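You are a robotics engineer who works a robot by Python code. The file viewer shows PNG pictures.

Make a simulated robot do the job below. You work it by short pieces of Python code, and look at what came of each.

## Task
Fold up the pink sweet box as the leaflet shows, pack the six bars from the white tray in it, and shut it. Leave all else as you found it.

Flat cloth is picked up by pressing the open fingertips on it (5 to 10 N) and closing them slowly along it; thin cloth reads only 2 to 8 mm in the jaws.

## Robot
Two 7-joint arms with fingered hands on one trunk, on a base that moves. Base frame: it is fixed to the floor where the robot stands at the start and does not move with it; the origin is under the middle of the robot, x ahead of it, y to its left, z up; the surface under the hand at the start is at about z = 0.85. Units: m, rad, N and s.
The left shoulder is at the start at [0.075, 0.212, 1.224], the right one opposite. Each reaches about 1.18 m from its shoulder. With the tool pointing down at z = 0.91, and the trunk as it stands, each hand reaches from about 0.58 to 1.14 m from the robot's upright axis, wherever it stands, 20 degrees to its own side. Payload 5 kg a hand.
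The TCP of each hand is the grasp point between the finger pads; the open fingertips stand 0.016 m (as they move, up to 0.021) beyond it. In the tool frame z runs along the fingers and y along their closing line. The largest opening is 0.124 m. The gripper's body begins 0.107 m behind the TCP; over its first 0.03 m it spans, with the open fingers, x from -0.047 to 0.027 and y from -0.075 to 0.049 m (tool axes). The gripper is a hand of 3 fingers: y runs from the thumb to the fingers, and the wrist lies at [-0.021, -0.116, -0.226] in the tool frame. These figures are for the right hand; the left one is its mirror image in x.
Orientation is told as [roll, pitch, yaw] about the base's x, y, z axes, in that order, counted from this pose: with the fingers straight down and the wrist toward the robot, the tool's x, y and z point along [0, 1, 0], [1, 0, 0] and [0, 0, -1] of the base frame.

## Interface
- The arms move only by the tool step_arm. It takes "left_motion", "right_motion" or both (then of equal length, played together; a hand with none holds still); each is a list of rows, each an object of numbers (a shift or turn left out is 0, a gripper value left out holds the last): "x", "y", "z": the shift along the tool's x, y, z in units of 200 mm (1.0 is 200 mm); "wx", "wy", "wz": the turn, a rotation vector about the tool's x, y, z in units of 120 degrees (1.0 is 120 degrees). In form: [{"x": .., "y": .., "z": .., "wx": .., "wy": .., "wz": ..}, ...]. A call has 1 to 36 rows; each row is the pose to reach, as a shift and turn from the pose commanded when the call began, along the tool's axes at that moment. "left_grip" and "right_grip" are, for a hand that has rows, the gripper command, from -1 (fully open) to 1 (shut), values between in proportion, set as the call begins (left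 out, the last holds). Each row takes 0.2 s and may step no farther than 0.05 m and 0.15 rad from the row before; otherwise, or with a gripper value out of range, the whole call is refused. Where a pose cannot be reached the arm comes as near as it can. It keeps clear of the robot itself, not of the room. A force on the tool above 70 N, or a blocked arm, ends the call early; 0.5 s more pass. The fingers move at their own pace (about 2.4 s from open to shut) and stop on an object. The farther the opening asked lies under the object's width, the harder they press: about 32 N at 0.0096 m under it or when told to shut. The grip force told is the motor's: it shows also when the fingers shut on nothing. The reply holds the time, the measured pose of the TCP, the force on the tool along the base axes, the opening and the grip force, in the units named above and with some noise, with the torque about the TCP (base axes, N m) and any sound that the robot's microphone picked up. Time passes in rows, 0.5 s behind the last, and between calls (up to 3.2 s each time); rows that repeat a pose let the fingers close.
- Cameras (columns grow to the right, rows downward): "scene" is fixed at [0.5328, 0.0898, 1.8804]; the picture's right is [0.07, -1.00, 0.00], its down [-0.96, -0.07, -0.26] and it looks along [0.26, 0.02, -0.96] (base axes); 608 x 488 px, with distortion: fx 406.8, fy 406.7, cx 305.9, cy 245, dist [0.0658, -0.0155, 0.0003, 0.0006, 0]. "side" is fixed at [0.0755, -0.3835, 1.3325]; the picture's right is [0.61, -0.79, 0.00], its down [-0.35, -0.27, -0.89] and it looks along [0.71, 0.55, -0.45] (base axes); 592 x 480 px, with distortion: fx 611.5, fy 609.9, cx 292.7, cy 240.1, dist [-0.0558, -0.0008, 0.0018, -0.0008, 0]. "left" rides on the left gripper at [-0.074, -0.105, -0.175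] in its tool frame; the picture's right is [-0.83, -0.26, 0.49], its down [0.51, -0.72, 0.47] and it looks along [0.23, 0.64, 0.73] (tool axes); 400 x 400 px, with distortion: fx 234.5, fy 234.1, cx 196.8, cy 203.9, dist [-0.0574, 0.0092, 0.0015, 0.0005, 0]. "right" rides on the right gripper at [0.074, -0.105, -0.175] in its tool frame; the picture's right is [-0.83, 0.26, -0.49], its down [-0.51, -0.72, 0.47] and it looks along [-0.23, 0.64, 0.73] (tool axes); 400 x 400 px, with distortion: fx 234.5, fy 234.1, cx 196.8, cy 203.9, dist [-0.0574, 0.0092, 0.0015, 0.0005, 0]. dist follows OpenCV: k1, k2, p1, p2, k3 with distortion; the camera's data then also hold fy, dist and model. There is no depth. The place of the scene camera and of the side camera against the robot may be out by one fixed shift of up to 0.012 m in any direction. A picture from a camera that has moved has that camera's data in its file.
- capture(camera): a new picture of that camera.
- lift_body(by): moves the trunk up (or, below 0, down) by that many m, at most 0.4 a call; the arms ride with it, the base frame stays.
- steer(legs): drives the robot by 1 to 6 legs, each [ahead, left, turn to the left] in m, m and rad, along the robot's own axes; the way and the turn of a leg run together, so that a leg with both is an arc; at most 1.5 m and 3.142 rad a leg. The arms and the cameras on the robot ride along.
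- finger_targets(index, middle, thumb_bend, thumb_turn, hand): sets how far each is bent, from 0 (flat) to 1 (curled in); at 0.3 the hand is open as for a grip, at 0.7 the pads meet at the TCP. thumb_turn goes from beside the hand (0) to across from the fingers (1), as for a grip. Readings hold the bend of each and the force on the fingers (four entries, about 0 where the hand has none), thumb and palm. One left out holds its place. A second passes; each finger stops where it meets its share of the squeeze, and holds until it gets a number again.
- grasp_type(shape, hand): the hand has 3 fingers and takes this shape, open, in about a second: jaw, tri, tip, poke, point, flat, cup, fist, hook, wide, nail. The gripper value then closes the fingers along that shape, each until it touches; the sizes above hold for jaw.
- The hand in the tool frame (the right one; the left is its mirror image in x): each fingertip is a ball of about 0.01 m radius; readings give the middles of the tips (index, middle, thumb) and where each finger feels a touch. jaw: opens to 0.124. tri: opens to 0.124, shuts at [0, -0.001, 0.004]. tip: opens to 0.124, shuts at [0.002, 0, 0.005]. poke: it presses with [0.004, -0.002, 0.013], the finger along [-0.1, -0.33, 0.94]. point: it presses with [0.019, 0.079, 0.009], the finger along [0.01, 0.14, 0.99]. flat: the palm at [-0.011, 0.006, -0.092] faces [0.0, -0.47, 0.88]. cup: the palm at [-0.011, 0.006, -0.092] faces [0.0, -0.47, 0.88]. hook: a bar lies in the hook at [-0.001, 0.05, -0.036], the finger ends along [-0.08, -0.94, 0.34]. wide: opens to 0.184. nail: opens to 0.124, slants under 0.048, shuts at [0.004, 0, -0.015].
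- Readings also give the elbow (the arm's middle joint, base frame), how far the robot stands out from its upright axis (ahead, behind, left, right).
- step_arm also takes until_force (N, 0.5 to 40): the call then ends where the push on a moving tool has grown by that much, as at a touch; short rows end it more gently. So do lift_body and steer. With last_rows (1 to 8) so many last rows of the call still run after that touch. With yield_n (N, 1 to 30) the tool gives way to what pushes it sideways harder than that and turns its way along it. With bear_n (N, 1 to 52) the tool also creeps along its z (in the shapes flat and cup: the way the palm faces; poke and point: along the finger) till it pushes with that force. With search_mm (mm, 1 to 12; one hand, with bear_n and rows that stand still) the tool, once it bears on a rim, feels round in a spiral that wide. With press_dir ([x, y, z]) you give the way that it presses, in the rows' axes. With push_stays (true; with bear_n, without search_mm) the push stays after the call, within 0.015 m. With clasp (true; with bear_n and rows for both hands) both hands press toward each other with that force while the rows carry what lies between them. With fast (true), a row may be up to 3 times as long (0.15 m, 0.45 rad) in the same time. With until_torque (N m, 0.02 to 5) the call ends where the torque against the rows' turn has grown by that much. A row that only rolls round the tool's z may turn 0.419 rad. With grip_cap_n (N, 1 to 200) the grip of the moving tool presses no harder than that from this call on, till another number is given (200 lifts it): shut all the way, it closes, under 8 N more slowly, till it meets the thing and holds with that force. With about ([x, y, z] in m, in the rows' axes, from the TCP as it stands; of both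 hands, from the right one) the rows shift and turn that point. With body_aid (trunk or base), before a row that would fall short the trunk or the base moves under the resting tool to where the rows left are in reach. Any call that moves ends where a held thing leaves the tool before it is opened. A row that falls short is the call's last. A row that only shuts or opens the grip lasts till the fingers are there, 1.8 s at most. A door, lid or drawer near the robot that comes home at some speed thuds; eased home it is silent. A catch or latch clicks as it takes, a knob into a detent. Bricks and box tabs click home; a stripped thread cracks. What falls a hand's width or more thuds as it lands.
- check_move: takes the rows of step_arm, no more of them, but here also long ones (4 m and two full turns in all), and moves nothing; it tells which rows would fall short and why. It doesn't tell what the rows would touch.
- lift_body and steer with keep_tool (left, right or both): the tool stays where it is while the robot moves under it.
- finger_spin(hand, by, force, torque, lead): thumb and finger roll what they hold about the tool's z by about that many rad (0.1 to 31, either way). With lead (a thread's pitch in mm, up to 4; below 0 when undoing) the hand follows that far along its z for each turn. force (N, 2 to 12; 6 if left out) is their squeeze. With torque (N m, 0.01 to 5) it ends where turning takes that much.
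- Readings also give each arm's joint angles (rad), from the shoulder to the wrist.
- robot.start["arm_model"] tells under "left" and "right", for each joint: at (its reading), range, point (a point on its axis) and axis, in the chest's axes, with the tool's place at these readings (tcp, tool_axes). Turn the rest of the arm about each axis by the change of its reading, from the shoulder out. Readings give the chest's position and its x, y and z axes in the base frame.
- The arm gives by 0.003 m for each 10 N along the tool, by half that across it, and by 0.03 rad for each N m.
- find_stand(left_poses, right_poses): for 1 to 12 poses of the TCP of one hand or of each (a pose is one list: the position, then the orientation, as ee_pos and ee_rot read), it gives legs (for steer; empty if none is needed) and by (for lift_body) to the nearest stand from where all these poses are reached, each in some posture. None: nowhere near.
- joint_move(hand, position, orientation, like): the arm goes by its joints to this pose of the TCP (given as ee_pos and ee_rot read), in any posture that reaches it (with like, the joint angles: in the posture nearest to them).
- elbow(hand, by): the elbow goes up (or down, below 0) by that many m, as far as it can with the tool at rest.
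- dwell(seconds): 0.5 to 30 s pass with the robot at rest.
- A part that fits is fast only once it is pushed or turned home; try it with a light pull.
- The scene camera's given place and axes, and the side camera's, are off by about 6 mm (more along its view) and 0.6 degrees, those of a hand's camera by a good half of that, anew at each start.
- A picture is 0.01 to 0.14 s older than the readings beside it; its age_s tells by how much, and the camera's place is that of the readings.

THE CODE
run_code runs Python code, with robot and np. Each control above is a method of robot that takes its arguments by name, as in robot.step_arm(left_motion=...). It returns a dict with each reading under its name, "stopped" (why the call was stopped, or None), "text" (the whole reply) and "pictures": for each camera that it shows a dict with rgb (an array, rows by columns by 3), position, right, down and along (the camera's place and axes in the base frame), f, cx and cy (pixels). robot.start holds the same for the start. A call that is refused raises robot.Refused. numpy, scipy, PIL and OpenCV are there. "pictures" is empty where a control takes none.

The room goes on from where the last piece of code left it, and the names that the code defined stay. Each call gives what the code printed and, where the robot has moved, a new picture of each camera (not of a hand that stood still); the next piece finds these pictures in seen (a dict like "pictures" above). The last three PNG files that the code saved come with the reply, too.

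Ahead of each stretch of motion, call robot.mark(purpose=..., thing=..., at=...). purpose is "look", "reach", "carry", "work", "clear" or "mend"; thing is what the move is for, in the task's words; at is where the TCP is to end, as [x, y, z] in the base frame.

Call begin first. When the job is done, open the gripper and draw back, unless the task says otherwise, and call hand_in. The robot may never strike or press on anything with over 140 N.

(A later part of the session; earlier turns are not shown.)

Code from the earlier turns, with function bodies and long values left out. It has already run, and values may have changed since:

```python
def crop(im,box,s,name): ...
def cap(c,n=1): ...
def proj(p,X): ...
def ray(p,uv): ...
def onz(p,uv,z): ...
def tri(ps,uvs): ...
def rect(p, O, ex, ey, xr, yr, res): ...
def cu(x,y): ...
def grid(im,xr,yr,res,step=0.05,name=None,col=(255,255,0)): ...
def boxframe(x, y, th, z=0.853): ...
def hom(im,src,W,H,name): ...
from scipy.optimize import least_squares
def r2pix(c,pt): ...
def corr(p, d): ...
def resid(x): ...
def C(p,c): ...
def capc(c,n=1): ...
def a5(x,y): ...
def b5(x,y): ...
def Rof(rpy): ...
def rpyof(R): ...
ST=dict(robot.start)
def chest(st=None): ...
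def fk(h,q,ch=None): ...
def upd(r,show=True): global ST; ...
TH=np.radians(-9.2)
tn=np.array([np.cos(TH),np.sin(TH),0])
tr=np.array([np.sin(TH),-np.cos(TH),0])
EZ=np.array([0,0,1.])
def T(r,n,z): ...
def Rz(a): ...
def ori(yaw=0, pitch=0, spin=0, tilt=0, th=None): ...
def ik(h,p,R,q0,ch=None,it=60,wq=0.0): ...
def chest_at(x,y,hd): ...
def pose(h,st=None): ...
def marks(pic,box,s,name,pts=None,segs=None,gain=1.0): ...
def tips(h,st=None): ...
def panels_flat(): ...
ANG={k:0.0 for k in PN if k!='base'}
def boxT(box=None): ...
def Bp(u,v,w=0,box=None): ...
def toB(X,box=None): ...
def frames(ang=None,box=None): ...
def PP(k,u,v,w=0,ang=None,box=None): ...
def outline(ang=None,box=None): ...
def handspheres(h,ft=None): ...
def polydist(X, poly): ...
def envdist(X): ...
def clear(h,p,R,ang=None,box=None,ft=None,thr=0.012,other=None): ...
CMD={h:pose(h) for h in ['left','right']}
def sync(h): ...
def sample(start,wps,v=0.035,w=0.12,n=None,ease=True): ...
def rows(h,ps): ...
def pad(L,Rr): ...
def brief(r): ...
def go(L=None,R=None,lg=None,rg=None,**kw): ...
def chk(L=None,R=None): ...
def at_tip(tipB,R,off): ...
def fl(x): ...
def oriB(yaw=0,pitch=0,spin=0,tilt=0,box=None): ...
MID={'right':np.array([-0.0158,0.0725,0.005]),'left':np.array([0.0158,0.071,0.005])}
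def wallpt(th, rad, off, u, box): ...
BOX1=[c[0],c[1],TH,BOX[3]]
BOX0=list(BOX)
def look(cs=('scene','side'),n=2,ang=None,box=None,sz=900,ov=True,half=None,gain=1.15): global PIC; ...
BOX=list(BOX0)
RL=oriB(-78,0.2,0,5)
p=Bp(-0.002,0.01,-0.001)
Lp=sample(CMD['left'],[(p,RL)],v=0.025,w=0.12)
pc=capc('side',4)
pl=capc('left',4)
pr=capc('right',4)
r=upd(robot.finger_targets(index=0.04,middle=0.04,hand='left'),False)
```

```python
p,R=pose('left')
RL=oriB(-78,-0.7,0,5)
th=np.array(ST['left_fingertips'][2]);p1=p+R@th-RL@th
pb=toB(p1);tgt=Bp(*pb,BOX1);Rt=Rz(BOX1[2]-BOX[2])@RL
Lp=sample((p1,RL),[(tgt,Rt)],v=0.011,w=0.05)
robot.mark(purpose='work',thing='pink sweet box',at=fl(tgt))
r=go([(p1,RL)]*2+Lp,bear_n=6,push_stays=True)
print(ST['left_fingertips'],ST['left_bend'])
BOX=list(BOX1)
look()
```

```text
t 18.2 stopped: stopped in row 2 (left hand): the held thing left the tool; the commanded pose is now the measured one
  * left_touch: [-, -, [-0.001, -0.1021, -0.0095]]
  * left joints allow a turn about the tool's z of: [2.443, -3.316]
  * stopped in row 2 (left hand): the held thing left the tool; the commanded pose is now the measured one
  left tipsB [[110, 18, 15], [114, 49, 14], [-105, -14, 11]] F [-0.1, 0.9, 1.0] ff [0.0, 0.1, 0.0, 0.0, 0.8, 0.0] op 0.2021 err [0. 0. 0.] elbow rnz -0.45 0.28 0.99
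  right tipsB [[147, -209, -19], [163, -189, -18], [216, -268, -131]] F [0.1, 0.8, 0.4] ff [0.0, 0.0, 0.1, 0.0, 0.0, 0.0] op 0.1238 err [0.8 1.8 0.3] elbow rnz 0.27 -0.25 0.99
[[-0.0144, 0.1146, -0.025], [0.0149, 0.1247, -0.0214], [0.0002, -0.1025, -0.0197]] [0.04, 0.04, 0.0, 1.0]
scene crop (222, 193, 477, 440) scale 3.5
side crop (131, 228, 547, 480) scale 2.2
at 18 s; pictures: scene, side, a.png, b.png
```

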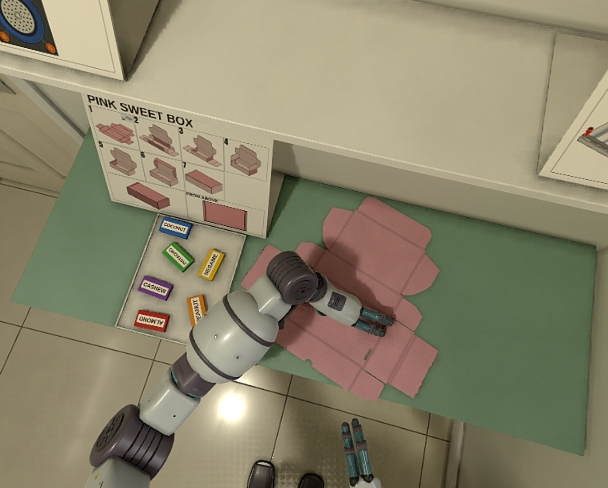

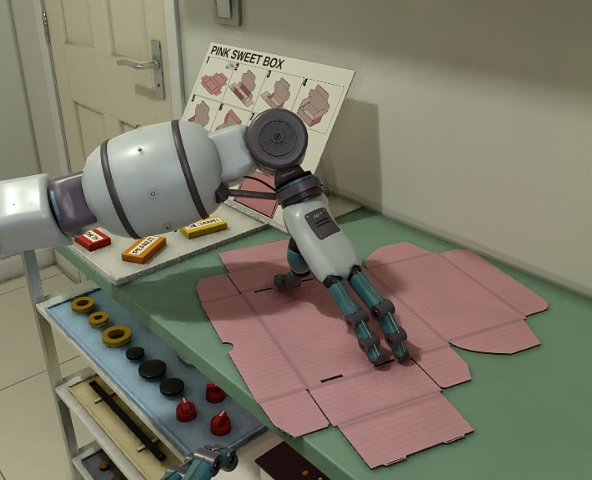

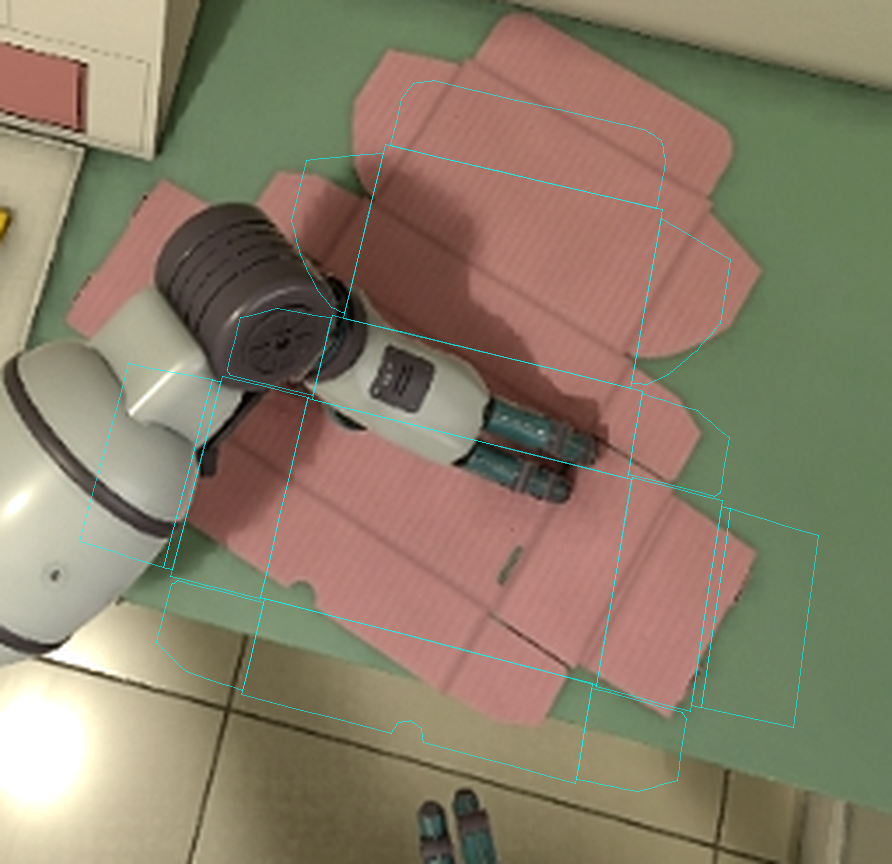

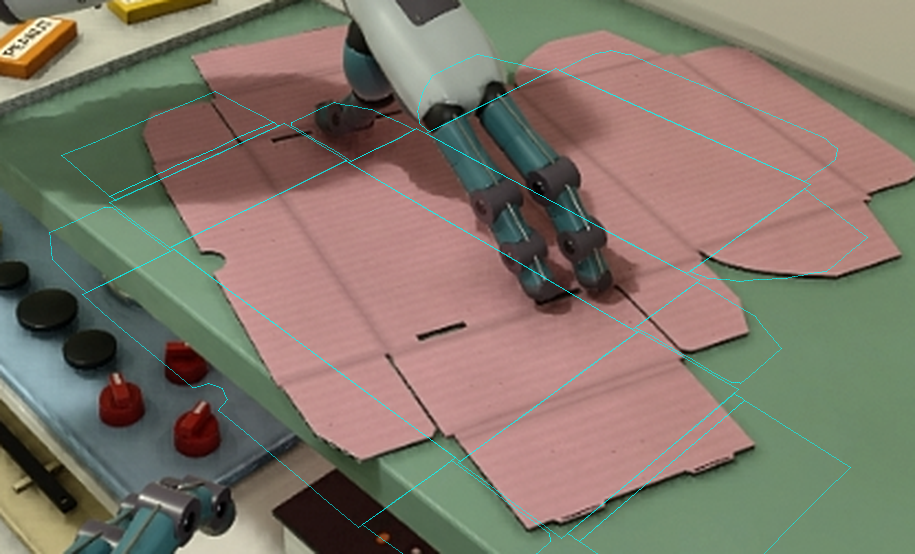

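```python
BOX=list(BOX0);BOX[2]-=0.012
p,R=pose('left');ft=np.array(ST['left_fingertips'])
for pt in [-0.7,-1.2,-1.6,-2.0]:
    RL=oriB(-78,pt,0,5,box=BOX0);print(pt,(ft@RL.T)[:,2]-(RL@ft[2])[2])
RL=oriB(-78,-1.5,0,5,box=BOX0)
p1=p+R@ft[2]-RL@ft[2]
pb=toB(p1);tgt=Bp(*pb,BOX1);Rt=Rz(BOX1[2]-BOX[2])@RL
Lp=sample((p1,RL),[(tgt,Rt)],v=0.011,w=0.05)
r=go([(p1,RL)]*3+Lp,bear_n=6,push_stays=True)
print(ST['left_fingertips'],ST['left_bend'])
BOX=list(BOX1)
look()
```

```text
-0.7 [0.0014 0.0002 0.    ]
-1.2 [-0.0005 -0.0018  0.    ]
-1.6 [-0.002  -0.0033  0.    ]
-2.0 [-0.0035 -0.0049  0.    ]
t 21.1 stopped: None
  * left_touch: [[-0.0158, 0.1151, -0.0165], [0.0162, 0.1243, -0.0146], [0.0011, -0.1025, -0.0108]]
  * left joints allow a turn about the tool's z of: [2.967, -2.793]
  left tipsB [[166, 8, 8], [158, 41, 8], [-29, -92, 9]] F [3.2, 1.3, 8.6] ff [1.5, 2.7, 0.0, 0.0, 4.4, 0.1] op 0.2044 err [0. 0. 0.] elbow rnz -0.44 0.22 0.95
  right tipsB [[149, -207, -19], [166, -188, -18], [219, -265, -131]] F [0.1, -0.1, -0.1] ff [0.0, 0.1, 0.0, 0.0, 0.1, 0.0] op 0.1238 err [0.3 1.9 0.3] elbow rnz 0.27 -0.25 0.99
[[-0.0163, 0.1146, -0.0252], [0.0159, 0.1254, -0.0217], [0.0019, -0.1038, -0.0199]] [0.01, 0.04, 0.0, 1.0]
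scene crop (222, 193, 477, 440) scale 3.5
side crop (131, 228, 547, 480) scale 2.2
at 21 s; pictures: scene, left, side, a.png, b.png
```

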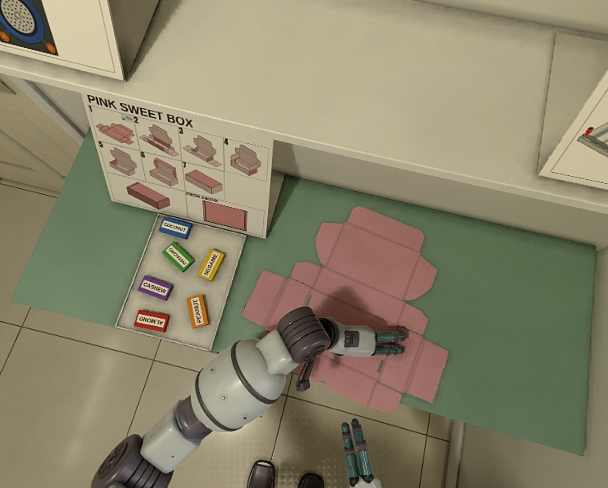

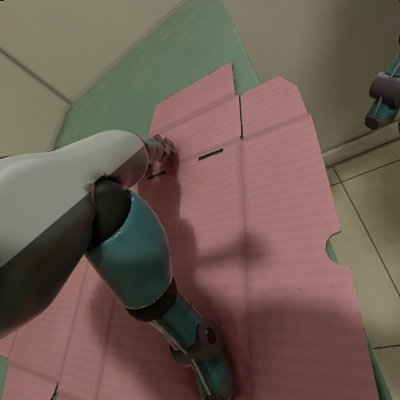

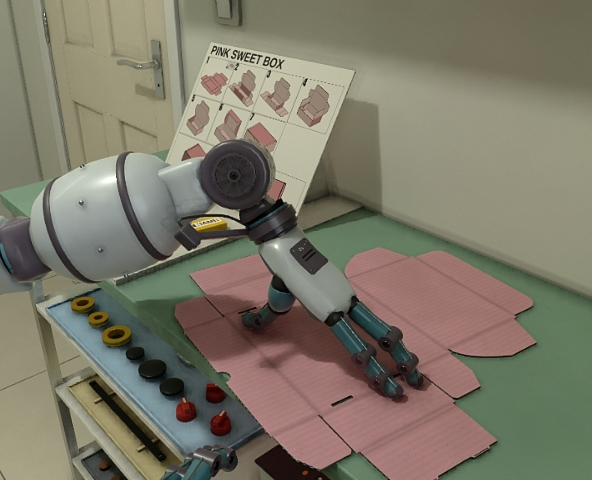

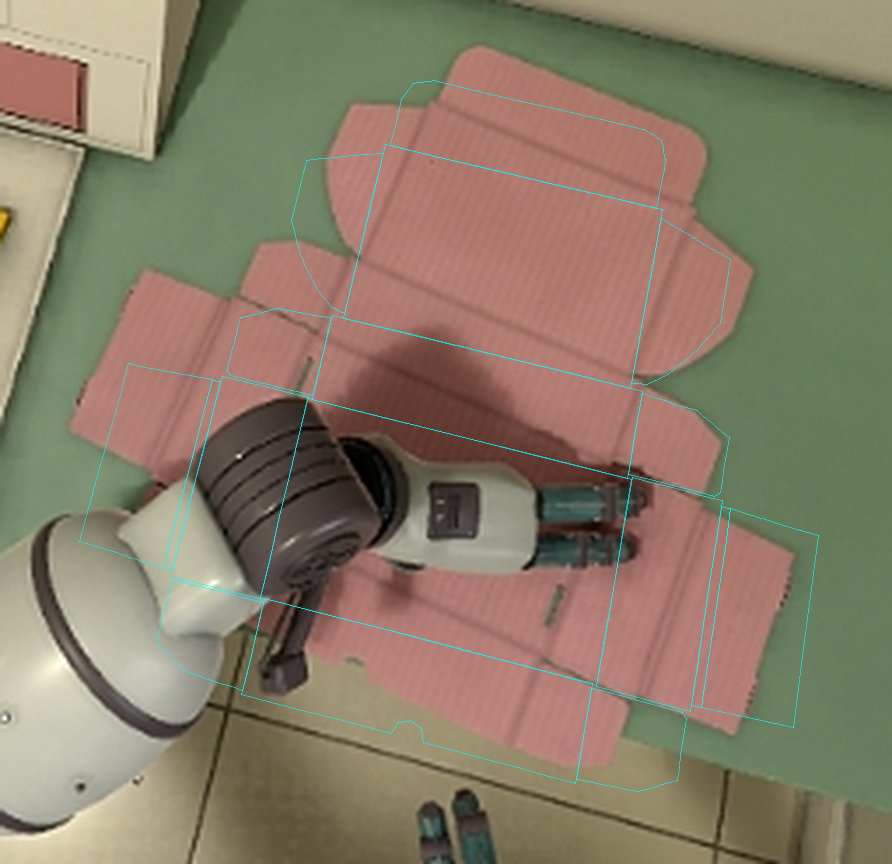

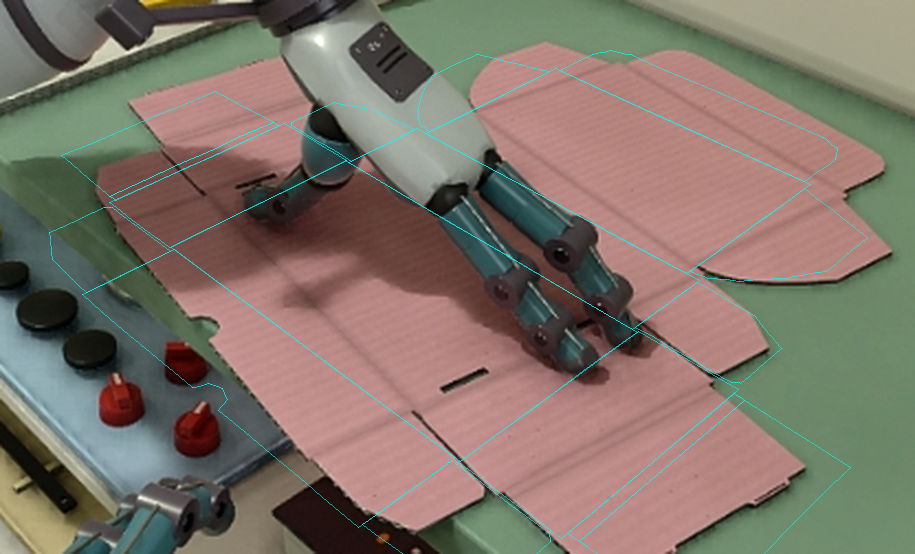

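```python
def cp(c,x,y):
    bx,s=PIC[c]['crop'];return np.array([bx[0]+x/s-.5,bx[1]+y/s-.5])
def fit(pts,free=(),fbox=True,apply=True,tilt=False,prior=None):
    # pts: (cam,panel,u,v,x,y) in crop pixels
    nb=(3 if fbox else 0)+(3 if tilt else 0)
    def un(x):
        b=list(BOX[:4])
        if fbox: b[:3]=x[:3]
        if tilt: b[3]=x[3];b+=list(x[4:6])
        return b,dict(zip(free,x[nb:]))
    def f(x):
        b,a=un(x);Fr=frames(a,b);o=[]
        for c,k,u,v,px,py in pts: o+=list(proj(PIC[c],Fr[k][0]@np.array([u,v,0])+Fr[k][1])[0]-cp(c,px,py))
        o+=list((x[nb:]-np.array([ANG[k] for k in free]))/60)
        return o
    x0=np.r_[BOX[:3] if fbox else [],[BOX[3],0,0] if tilt else [],[ANG[k] for k in free]]
    s=least_squares(f,x0,x_scale=np.r_[[0.001]*nb,[1]*len(free)],loss='soft_l1')
    b,a=un(s.x);c=np.array([b[0],b[1],0])
    print('box r %.4f n %.4f yaw %.1f'%(c@tr,c@tn,np.degrees(b[2]-TH)),b[3:],{k:round(float(v),1) for k,v in a.items()},'res',np.round(s.fun[:2*len(pts)],1))
    if apply: BOX[:3]=b[:3];ANG.update(a)
    return b,a
fit([('scene','innerL',-.248,.0633,147,268),('scene','innerL',-.248,-.0633,70,430),('scene','innerR',.248,.0633,793,552),('scene','innerR',.248,-.0633,736,734),('scene','dustR',.1596,.2425,753,270),('scene','dustL',-.1596,.2425,351,103),
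('side','innerL',-.248,-.0633,129,102),('side','innerR',.248,.0633,805,467),('side','dustR',.1596,.2425,891,252),('side','dustL',-.1596,.2425,546,42),('side','base',.1098,-.0367,464,379)])
for u in [0,0.04,0.07,0.09,0.114,0.154]: print(u,0.4747-Bp(u,-0.133)@tn)
print(toB(tips('left')))
```

```text
box r -0.0874 n 0.5965 yaw -10.0 [0.8523] {} res [-0.7  0.  -0.6 -0.5  0.1  0.3 -0.4 -0.1  0.2 -0.2  0.1 -0.2 -0.3 -0.1  0.1 -0.   0.5 -0.  -0.3  0.2  0.1  0.6]
0 0.00916649602812536
0.04 0.01611647766305735
0.07 0.021328963889256314
0.09 0.02480395470672231
0.114 0.02897394368768147
0.154 0.03592392532261346
[[ 0.1343  0.012   0.0084]
 [ 0.1317  0.0461  0.0077]
 [-0.0743 -0.0552  0.009 ]]
at 21 s; pictures: none, as the robot has not moved
```

```python
import re
def go2(L=None,R=None,**kw):
    L,R=pad(L,R)
    r=go(L,R,**kw)
    while r['stopped'] and 'held thing left' in r['stopped']:
        k=int(re.search(r'row (\d+)',r['stopped']).group(1))
        L=L[k-1:] if L else L;R=R[k-1:] if R else R
        r=go(L,R,**{a:b for a,b in kw.items() if a not in('lg','rg')})
    return r
p,R=pose('left');pb=toB(p);print(pb,toB(p+R@np.array([0,0.11,-0.015])))
RL=oriB(-88,-1.5,0,5)
pH=Bp(-0.02,0.018,pb[2]+0.003)
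Lp=sample((p,R),[(p+EZ*0.008,R),(pH+EZ*0.006,RL),(pH,RL)],v=0.025,w=0.12)
print(toB(pH+np.array(ST['left_fingertips'])@RL.T))
def wallpose(th,rad,off,u,pt,yaw):
    R=oriB(yaw,pt);return at_tip(wallpt(th,rad,off,u,BOX),R,MID['right']),R
R1=oriB(20,58)
W=[(at_tip(Bp(0.098,-0.146,-0.024),R1,MID['right']),R1),(at_tip(Bp(0.098,-0.124,-0.02),R1,MID['right']),R1)]
W2=[wallpose(*a) for a in [(5,0.054,0.012,0.098,58,20),(25,0.050,0.011,0.095,56,20),(50,0.046,0.0105,0.085,50,20),(75,0.045,0.010,0.078,44,20),(95,0.045,0.010,0.075,40,20),(110,0.045,0.010,0.075,37,20)]]
for w,a in zip(W+W2,[0,0,5,25,50,75,95,110]):
    print(a,clear('right',*w,ang={'front':a},other=(pH,RL)),clear('left',pH,RL,ang={'front':a+15},thr=0.006))
Rp=sample(CMD['right'],W[:1],n=len(Lp))
chk(Lp,Rp);chk(None,sample(CMD['right'],W+W2))
```

```text
[ 0.021  -0.0153 -0.013 ] [ 0.1233  0.026  -0.0002]
[[ 0.0958  0.0039  0.0107]
 [ 0.1054  0.0366  0.0097]
 [-0.1232  0.0143  0.0127]]
0 {} {'index-table': 3.0, 'middle-table': 2.0, 'thumb-table': 5.0, 'index-base': 0.7, 'middle-base': -0.3, 'thumb-base': 4.0, 'middle-sideR': 4.8, 'thumb-sideL': 2.7}
0 {'middle-table': 7.0, 'index-front': 6.0, 'middle-front': -1.6, 'middle-earFR': 4.3} {'index-table': 3.0, 'middle-table': 2.0, 'thumb-table': 5.0, 'index-base': 0.7, 'middle-base': -0.3, 'thumb-base': 4.0, 'middle-sideR': 4.8, 'thumb-sideL': 2.7}
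5 {'middle-table': 7.5, 'index-front': 1.9, 'middle-front': -4.7, 'middle-earFR': 3.1} {'index-table': 3.0, 'middle-table': 2.0, 'thumb-table': 5.0, 'index-base': 0.7, 'middle-base': -0.3, 'thumb-base': 4.0, 'middle-sideR': 4.8, 'thumb-sideL': 2.7}
25 {'middle-table': 7.8, 'index-front': 4.0, 'middle-front': -2.9, 'middle-earFR': 5.7} {'index-table': 3.0, 'middle-table': 2.0, 'thumb-table': 5.0, 'index-base': 0.7, 'middle-base': -0.3, 'thumb-base': 4.0, 'middle-sideR': 4.8, 'thumb-sideL': 2.7}
50 {'index-front': 7.9, 'middle-front': -1.1} {'index-table': 3.0, 'middle-table': 2.0, 'thumb-table': 5.0, 'index-base': 0.7, 'middle-base': -0.3, 'thumb-base': 4.0, 'middle-sideR': 4.8, 'thumb-sideL': 2.7}
75 {'index-front': 9.4, 'middle-front': -1.5} {'index-table': 3.0, 'middle-table': 2.0, 'thumb-table': 5.0, 'index-base': 0.7, 'middle-base': -0.3, 'thumb-base': 4.0, 'middle-sideR': 4.8, 'thumb-sideL': 2.7}
95 {'index-front': 9.8, 'middle-front': -1.4} {'index-table': 3.0, 'middle-table': 2.0, 'thumb-table': 5.0, 'index-base': 0.7, 'middle-base': -0.3, 'thumb-base': 4.0, 'middle-sideR': 4.8, 'thumb-sideL': 2.7}
110 {'index-front': 9.2, 'middle-front': -1.3} {'index-table': 3.0, 'middle-table': 2.0, 'thumb-table': 5.0, 'index-base': 0.7, 'middle-base': -0.3, 'thumb-base': 4.0, 'middle-sideR': 4.8, 'thumb-sideL': 2.7}
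every row is in reach
left fingertips at the last pose, as now bent (base frame): [[0.576, -0.101, 0.859], [0.603, -0.12, 0.858], [0.657, 0.103, 0.862]]
right fingertips at the last pose, as now bent (base frame): [[0.431, -0.027, 0.829], [0.433, -0.052, 0.829], [0.354, -0.037, 0.709]]
every row is in reach
right fingertips at the last pose, as now bent (base frame): [[0.517, -0.033, 0.898], [0.518, -0.058, 0.898], [0.401, -0.043, 0.814]]
at 21 s; pictures: scene, side
```

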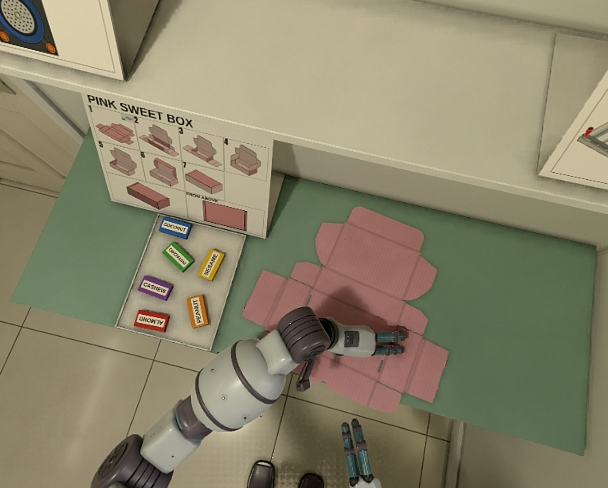

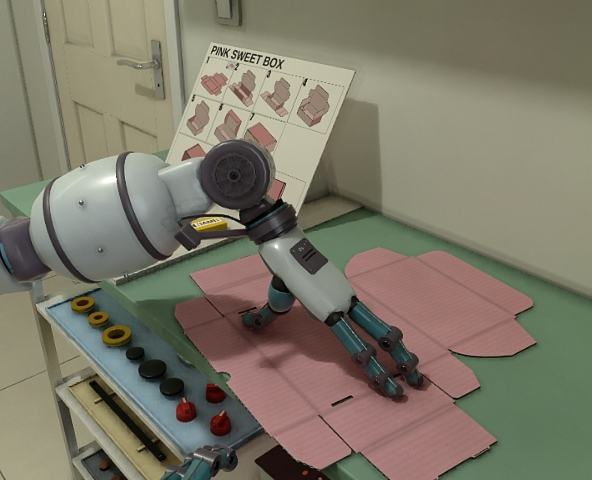

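```python
sync('right')
pH=Bp(-0.014,0.018,pb[2]+0.003)
Lp=sample((p,R),[(p+EZ*0.008,R),(pH+EZ*0.006,RL),(pH,RL)],v=0.025,w=0.12)
Rp=sample(CMD['right'],W[:1],n=len(Lp))
robot.mark(purpose='reach',thing='front wall of the box',at=fl(W[0][0]))
r=go2(Lp,Rp)
r=go([CMD['left']]*3,bear_n=8,push_stays=True)
```

```text
t 23.0 stopped: stopped in row 3 (left hand): the held thing left the tool; the commanded pose is now the measured one
  * left_touch: [-, [0.0129, 0.1226, -0.0087], -]
  * left joints allow a turn about the tool's z of: [2.967, -2.793]
  * right joints allow a turn about the tool's z of: [0.524, -4.538]
  * stopped in row 3 (left hand): the held thing left the tool; the commanded pose is now the measured one
  left tipsB [[133, 10, 15], [132, 41, 11], [-76, -50, 16]] F [-0.8, -0.1, 0.3] ff [0.1, 0.6, 0.1, 0.2, 0.0, 0.1] op 0.2016 err [0. 0. 0.] elbow rnz -0.44 0.23 0.96
  right tipsB [[83, -187, -19], [103, -172, -18], [137, -256, -132]] F [0.2, 0.0, 0.6] ff [0.1, 0.0, 0.1, 0.0, 0.0, 0.0] op 0.1238 err [0. 0. 0.] elbow rnz 0.29 -0.23 0.99
t 24.3 stopped: None
  * left_touch: [-, [0.015, 0.1264, -0.0108], [-0.001, -0.1019, -0.0095]]
  * left joints allow a turn about the tool's z of: [2.443, -3.316]
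  * right joints allow a turn about the tool's z of: [0.175, -4.538]
  left tipsB [[98, 6, 13], [108, 37, 8], [-119, 12, 10]] F [0.6, 0.3, 2.9] ff [0.0, 2.6, 0.0, 0.0, 0.4, 0.0] op 0.2016 err [1.2 1.4 0.2] elbow rnz -0.46 0.27 0.99
  right tipsB [[74, -158, -26], [97, -147, -25], [111, -227, -146]] F [0.6, 0.3, -0.3] ff [0.0, 0.0, 0.0, 0.0, 0.0, 0.0] op 0.1238 err [-0.8  0.4 -1.1] elbow rnz 0.20 -0.24 0.96
t 25.4 stopped: None
  * left_mean force: [-0.05, 0.31, 6.57]
  * left_touch: [-, [0.0148, 0.1257, -0.0109], [-0.001, -0.1027, -0.0114]]
  * right_mean force: [0.07, 0.12, -0.02]
  * left joints allow a turn about the tool's z of: [2.443, -3.316]
  left tipsB [[99, 6, 12], [109, 37, 8], [-116, 12, 10]] F [-0.9, -0.6, 6.9] ff [0.0, 3.9, 0.0, 0.0, 3.5, 0.0] op 0.2023 err [0. 0. 0.] elbow rnz -0.46 0.27 0.99
  right tipsB [[76, -158, -25], [99, -147, -24], [113, -227, -145]] F [0.5, -0.1, -0.2] ff [0.0, 0.1, 0.0, 0.1, 0.0, 0.0] op 0.1238 err [-1.8 -1.5 -0.4] elbow rnz 0.20 -0.24 0.96
at 25 s; pictures: scene, right, left, side
```

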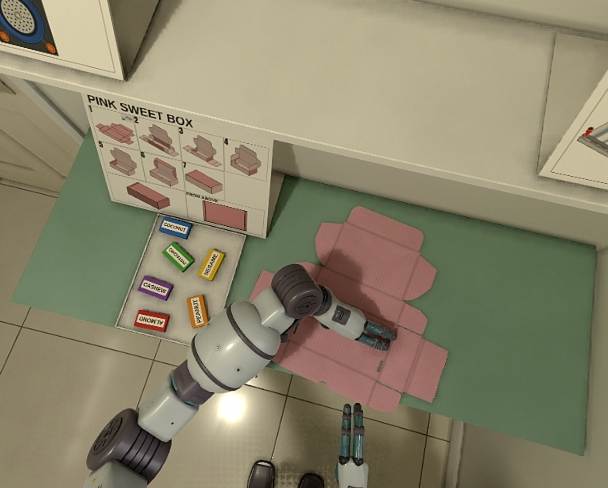

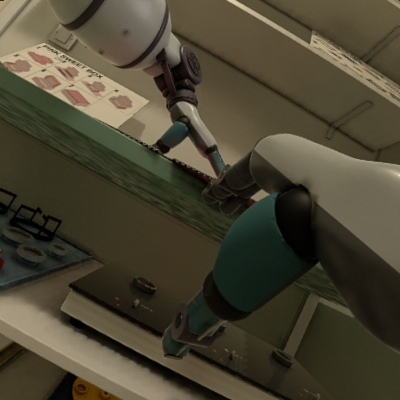

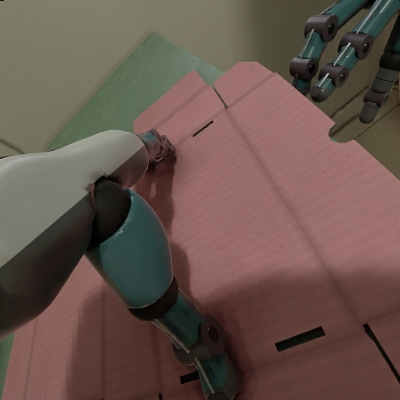

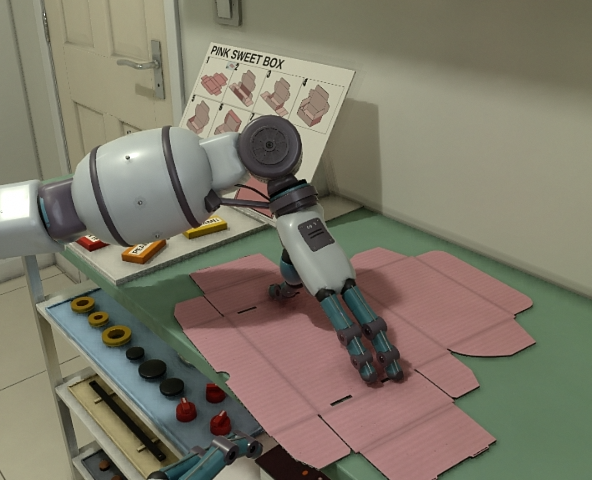

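```python
sync('right')
Rp=sample(CMD['right'],W[1:]+W2,v=0.013,w=0.1)
robot.mark(purpose='work',thing='front wall of the box',at=fl(W2[-1][0]))
r=go(None,Rp)
ANG['front']=110
look(('side','left'))
```

```text
t 29.4 stopped: None
  * left_touch: [[-0.0171, 0.1146, -0.0179], [0.0145, 0.1272, -0.0108], [0.0006, -0.1043, -0.0115]]
  * right_touch: [-, [-0.0207, 0.0785, 0.0071], -]
  * right joints allow a turn about the tool's z of: [0.873, -1.745]
  left tipsB [[101, 7, 19], [110, 40, 15], [-118, 15, 16]] F [5.3, 0.0, 6.8] ff [2.4, 2.9, 0.0, 0.1, 2.4, 0.0] op 0.2044 err [ 1.4 -0.6  6.1] elbow rnz -0.45 0.28 0.99
  right tipsB [[50, -77, 45], [73, -69, 44], [99, -182, -40]] F [-6.3, 0.2, -2.6] ff [0.0, 6.1, 0.0, 0.0, 0.1, 0.1] op 0.1231 err [-2.   2.5 -0.2] elbow rnz 0.35 -0.07 0.96
side crop (166, 224, 558, 480) scale 2.3
left crop (0, 0, 400, 400) scale 2.2
at 30 s; pictures: scene, right, left, side, a.png, b.png
```

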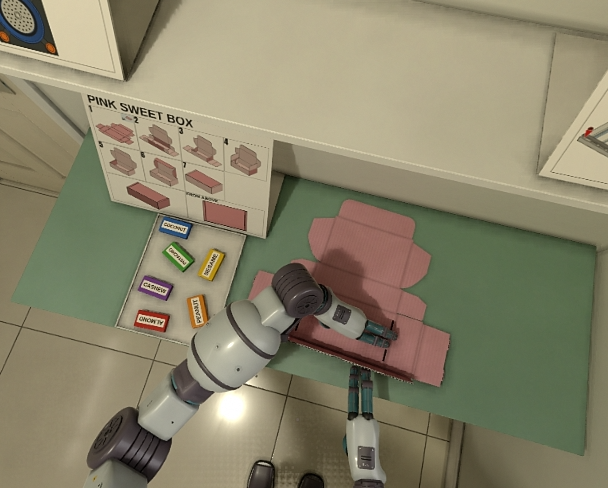

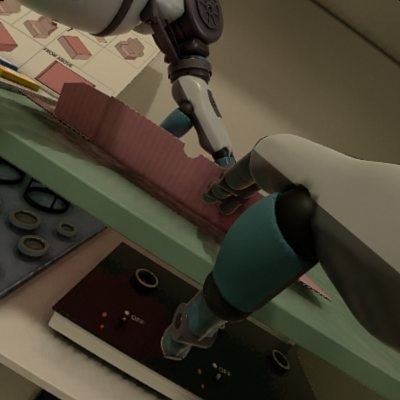

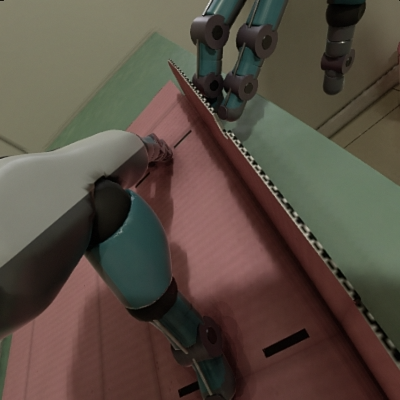

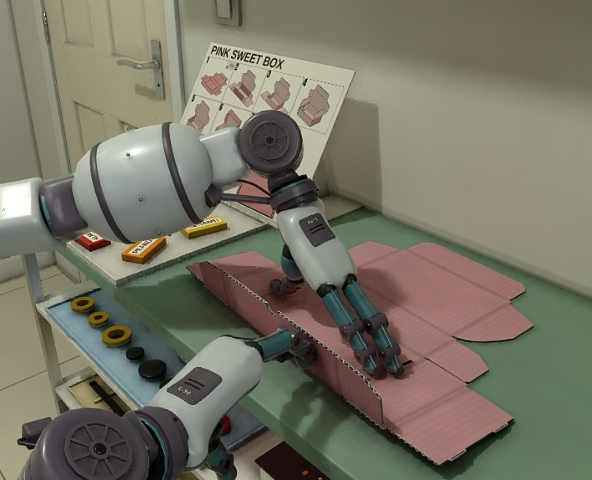

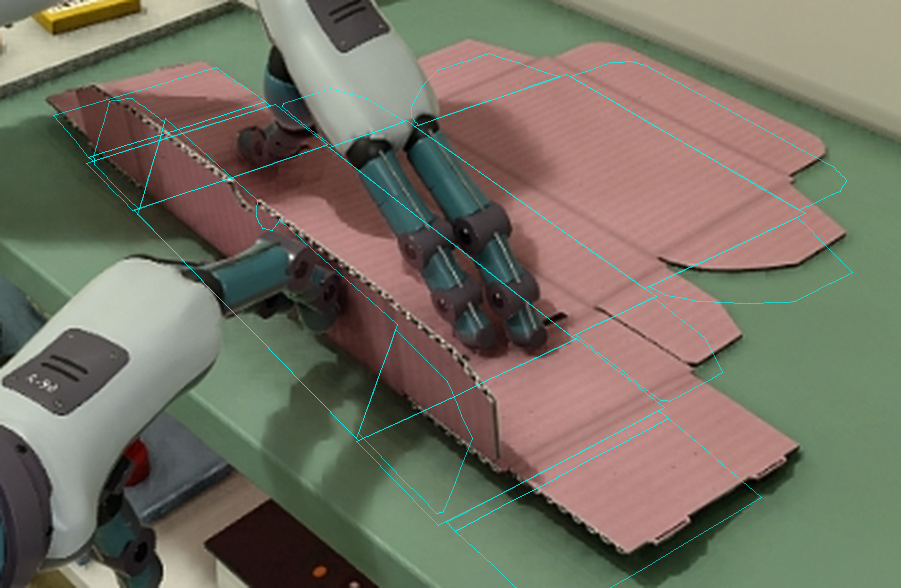

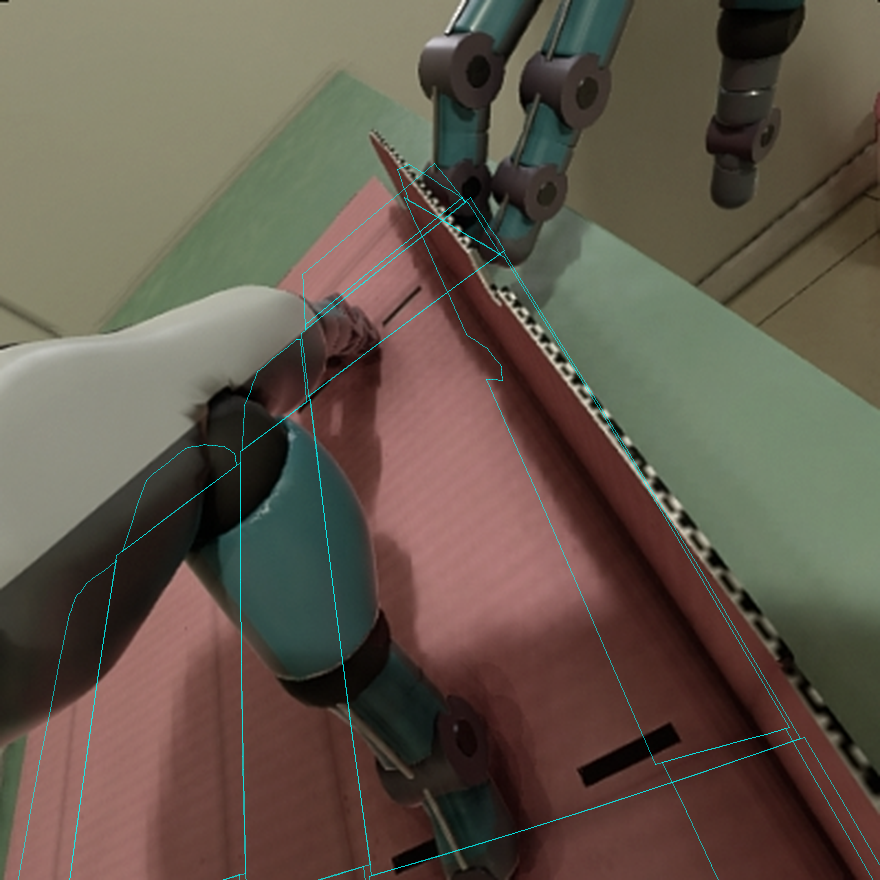

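```python
look(('side','scene','right'),ov=False,sz=1200)
```

```text
side crop (166, 224, 558, 480) scale 3.1
scene crop (218, 183, 470, 424) scale 4.8
right crop (0, 0, 400, 400) scale 3.0
at 30 s; pictures: a.png, b.png, c.png
```

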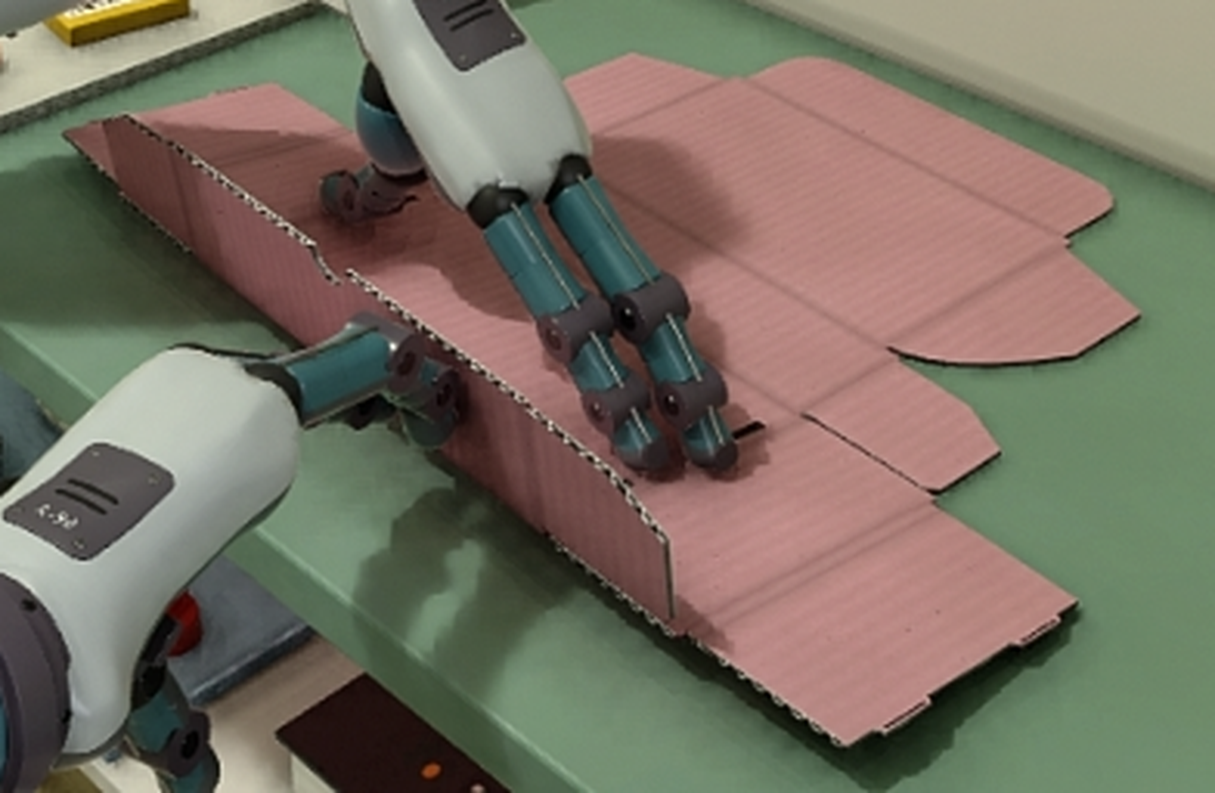

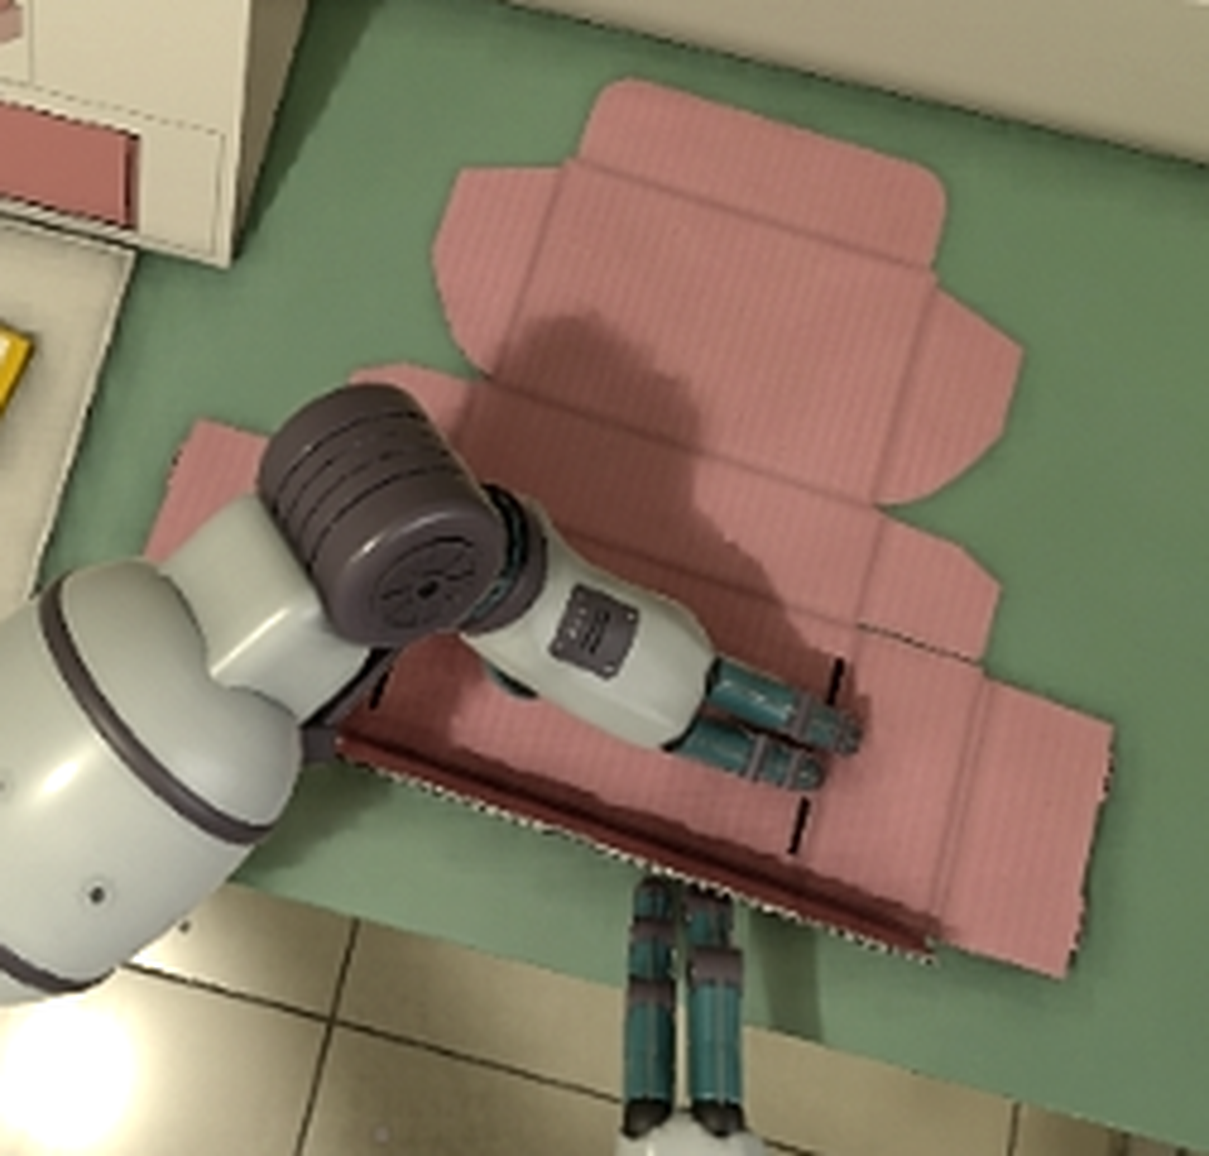

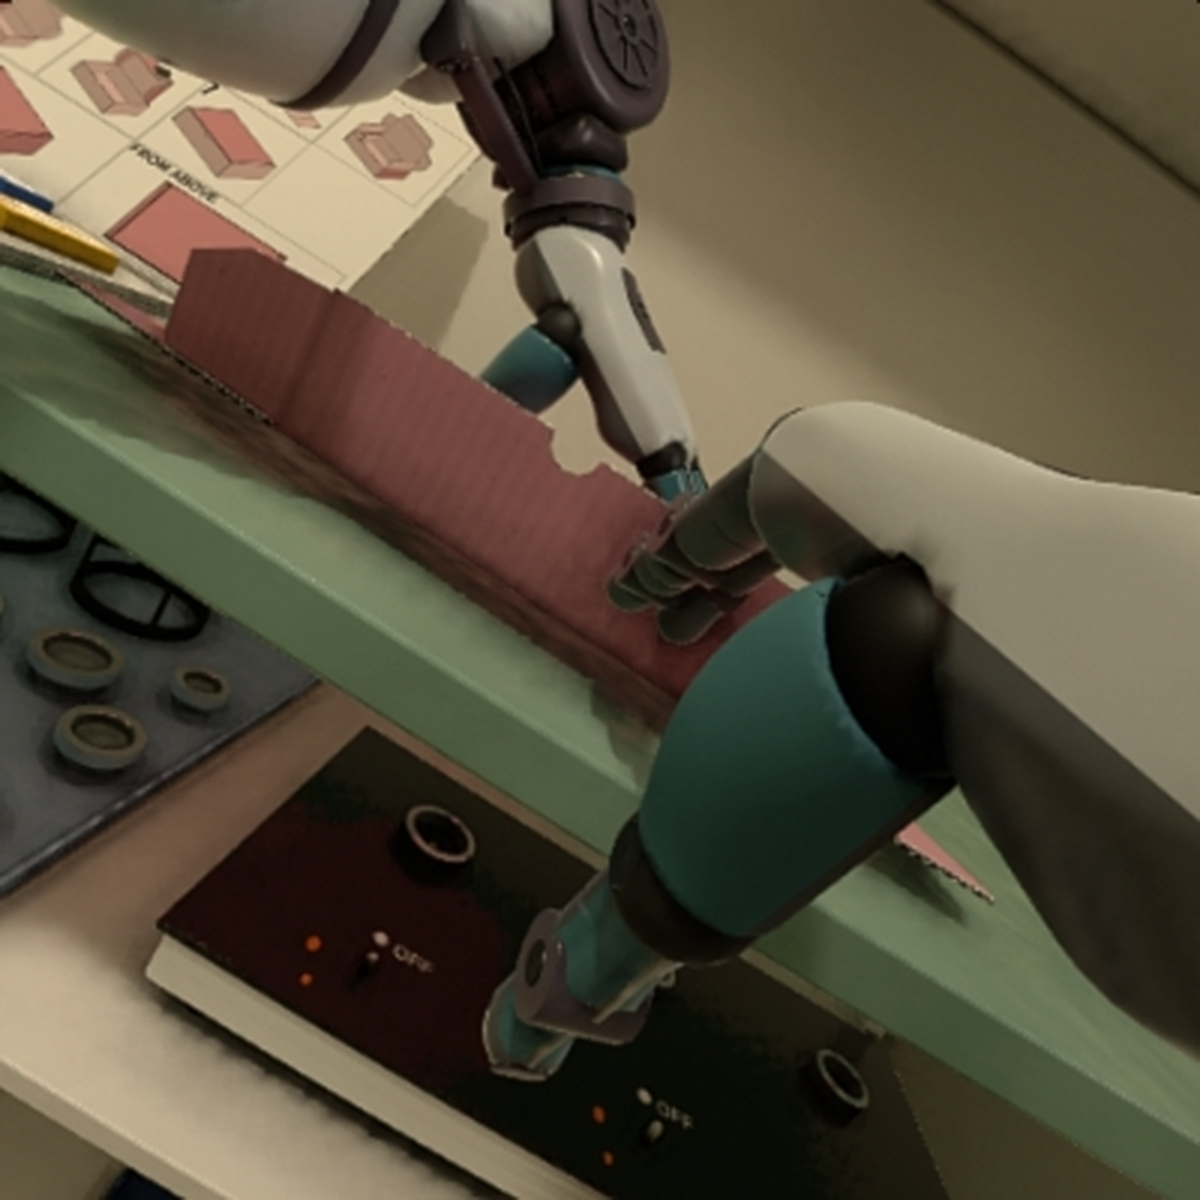

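```python
ANG['front']=75
b,a=fit([('scene','innerL',-.248,.0633,200,419),('scene','innerR',.248,.0633,1113,726),('scene','innerR',.248,-.0633,1064,976),('scene','dustR',.1596,.2425,1022,349),('scene','dustL',-.1596,.2425,461,168),('scene','base',.1098,-.0367,799,826),('scene','earFR',.1784,-.1147,934,958),
('side','innerL',-.248,-.0633,63,133),('side','innerL',-.248,.0633,277,84),('side','innerR',.248,.0633,1076,601),('side','innerR',.248,-.0633,845,740),('side','dustR',.1596,.2425,1139,314),('side','dustL',-.1596,.2425,632,53),('side','earFR',.1784,-.1147,668,540),('side','earFL',-.1784,-.1147,103,121),('side','earBR',.1784,.1147,999,451),
('right','earFL',-.1784,-.1147,191,250),('right','front',-.114,-.133,335,289),('right','front',-.011,-.133,552,427),('right','front',.011,-.133,604,464),('right','innerR',.248,-.0633,993,900)],free=('front','back','lid'),tilt=True)
print(toB(tips('left'),b),toB(tips('right'),b))
p,R=pose('right');X=p+R@np.array(ST['right_touch'][1]);Fr=frames(a,b);print((X-Fr['front'][1])@Fr['front'][0])
```

```text
box r -0.0888 n 0.6138 yaw -4.9 [np.float64(0.8617639623737405), np.float64(-0.11073333356162844), np.float64(-0.0039760161624119135)] {'front': 72.7, 'back': 3.6, 'lid': 3.6} res [-0.5 -0.1 -0.2 -0.1  0.   0.3  0.4 -0.2 -0.2  0.3  0.1 -0.1  1.   0.7  0.1  0.  -1.   0.4  0.1 -0.3  0.7  1.   0.9 -0.2 -0.1  0.5 -0.6 -1.5  0.1 -1.5  0.5
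  0.1  0.2 -0.1 -0.3 -0.3  0.1  0.9 -1.3 -0.9 -0.6  0.9]
[[ 0.1045 -0.0196  0.0068]
 [ 0.1164  0.0126  0.0062]
 [-0.1133  0.007   0.0081]] [[ 0.0464 -0.1019  0.0244]
 [ 0.0699 -0.0957  0.0238]
 [ 0.0846 -0.2007 -0.0726]]
[ 0.0736 -0.102  -0.0085]
at 30 s; pictures: none, as the robot has not moved
```

```python
ANG['back']=0;ANG['lid']=0
sync('left')
robot.mark(purpose='work',thing='front wall of the box',at=fl(wallpose(112,0.05,0.012,0.05,37,15)[0]))
r=go([CMD['left']]*3,bear_n=18,push_stays=True)
W2=[wallpose(*a) for a in [(85,0.05,0.012,0.062,37,15),(100,0.05,0.012,0.055,35,15),(113,0.05,0.012,0.05,33,15)]]
for w,a in zip(W2,[85,100,113]): print(clear('right',*w,ang={'front':a},other=CMD['left']))
print(clear('left',*CMD['left'],ang={'front':115}))
r=go(None,sample(CMD['right'],W2,v=0.008))
ANG['front']=113
look(('side','scene'),sz=1200)
```

```text
t 30.8 stopped: None
  * left_mean force: [2.61, -1.31, 8.86]
  * left_touch: [[-0.0149, 0.1114, -0.0132], [0.015, 0.1254, -0.0104], [-0.0003, -0.1041, -0.0112]]
  * right_mean force: [-4.14, 0.73, -2.41]
  * right_touch: [-, [-0.0217, 0.0823, 0.006], -]
  * left joints allow a turn about the tool's z of: [2.443, -2.094]
  left tipsB [[101, -17, 10], [116, 13, 8], [-112, 7, 9]] F [3.1, -1.1, 9.6] ff [1.1, 6.0, 0.0, 0.0, 3.4, 0.1] op 0.2006 err [0. 0. 0.] elbow rnz -0.46 0.28 0.98
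  right tipsB [[46, -97, 45], [70, -89, 45], [85, -206, -40]] F [-2.9, 1.1, -2.6] ff [0.1, 4.9, 0.0, 0.0, 0.1, 0.0] op 0.1238 err [-0.6  2.1 -0.5] elbow rnz 0.34 -0.07 0.96
{'index-front': 9.7, 'middle-front': 1.8}
{'index-front': 9.7, 'middle-front': 2.1}
{'index-front': 9.2, 'middle-front': 2.3, 'middle-HAND': 9.7}
{'index-table': 2.2, 'middle-table': 0.3, 'thumb-table': 0.9, 'index-base': -0.1, 'middle-base': -2.0, 'thumb-base': -1.4, 'index-front': 11.5, 'index-sideR': 8.2, 'middle-sideR': -1.9, 'thumb-sideL': -0.2}
t 32.7 stopped: None
  * left_touch: [-, [0.0148, 0.1263, -0.0118], [-0.0004, -0.1038, -0.0121]]
  * right_touch: [-, [-0.0201, 0.0759, 0.0154], -]
  * right joints allow a turn about the tool's z of: [0.873, -1.745]
  left tipsB [[108, -20, 14], [115, 13, 7], [-114, 6, 9]] F [3.2, -1.5, 17.4] ff [0.0, 10.3, 0.1, 0.0, 7.6, 0.0] op 0.2075 err [ 0.2  1.4 -0.6] elbow rnz -0.46 0.28 0.98
  right tipsB [[26, -72, 52], [49, -65, 52], [65, -186, -25]] F [-4.6, 0.6, -1.0] ff [0.0, 4.4, 0.0, 0.1, 0.0, 0.1] op 0.1238 err [-1.5  1.2  1.8] elbow rnz 0.34 -0.03 0.94
side crop (164, 218, 555, 480) scale 3.1
scene crop (218, 176, 470, 407) scale 4.8
at 33 s; pictures: scene, right, left, side, a.png, b.png
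```

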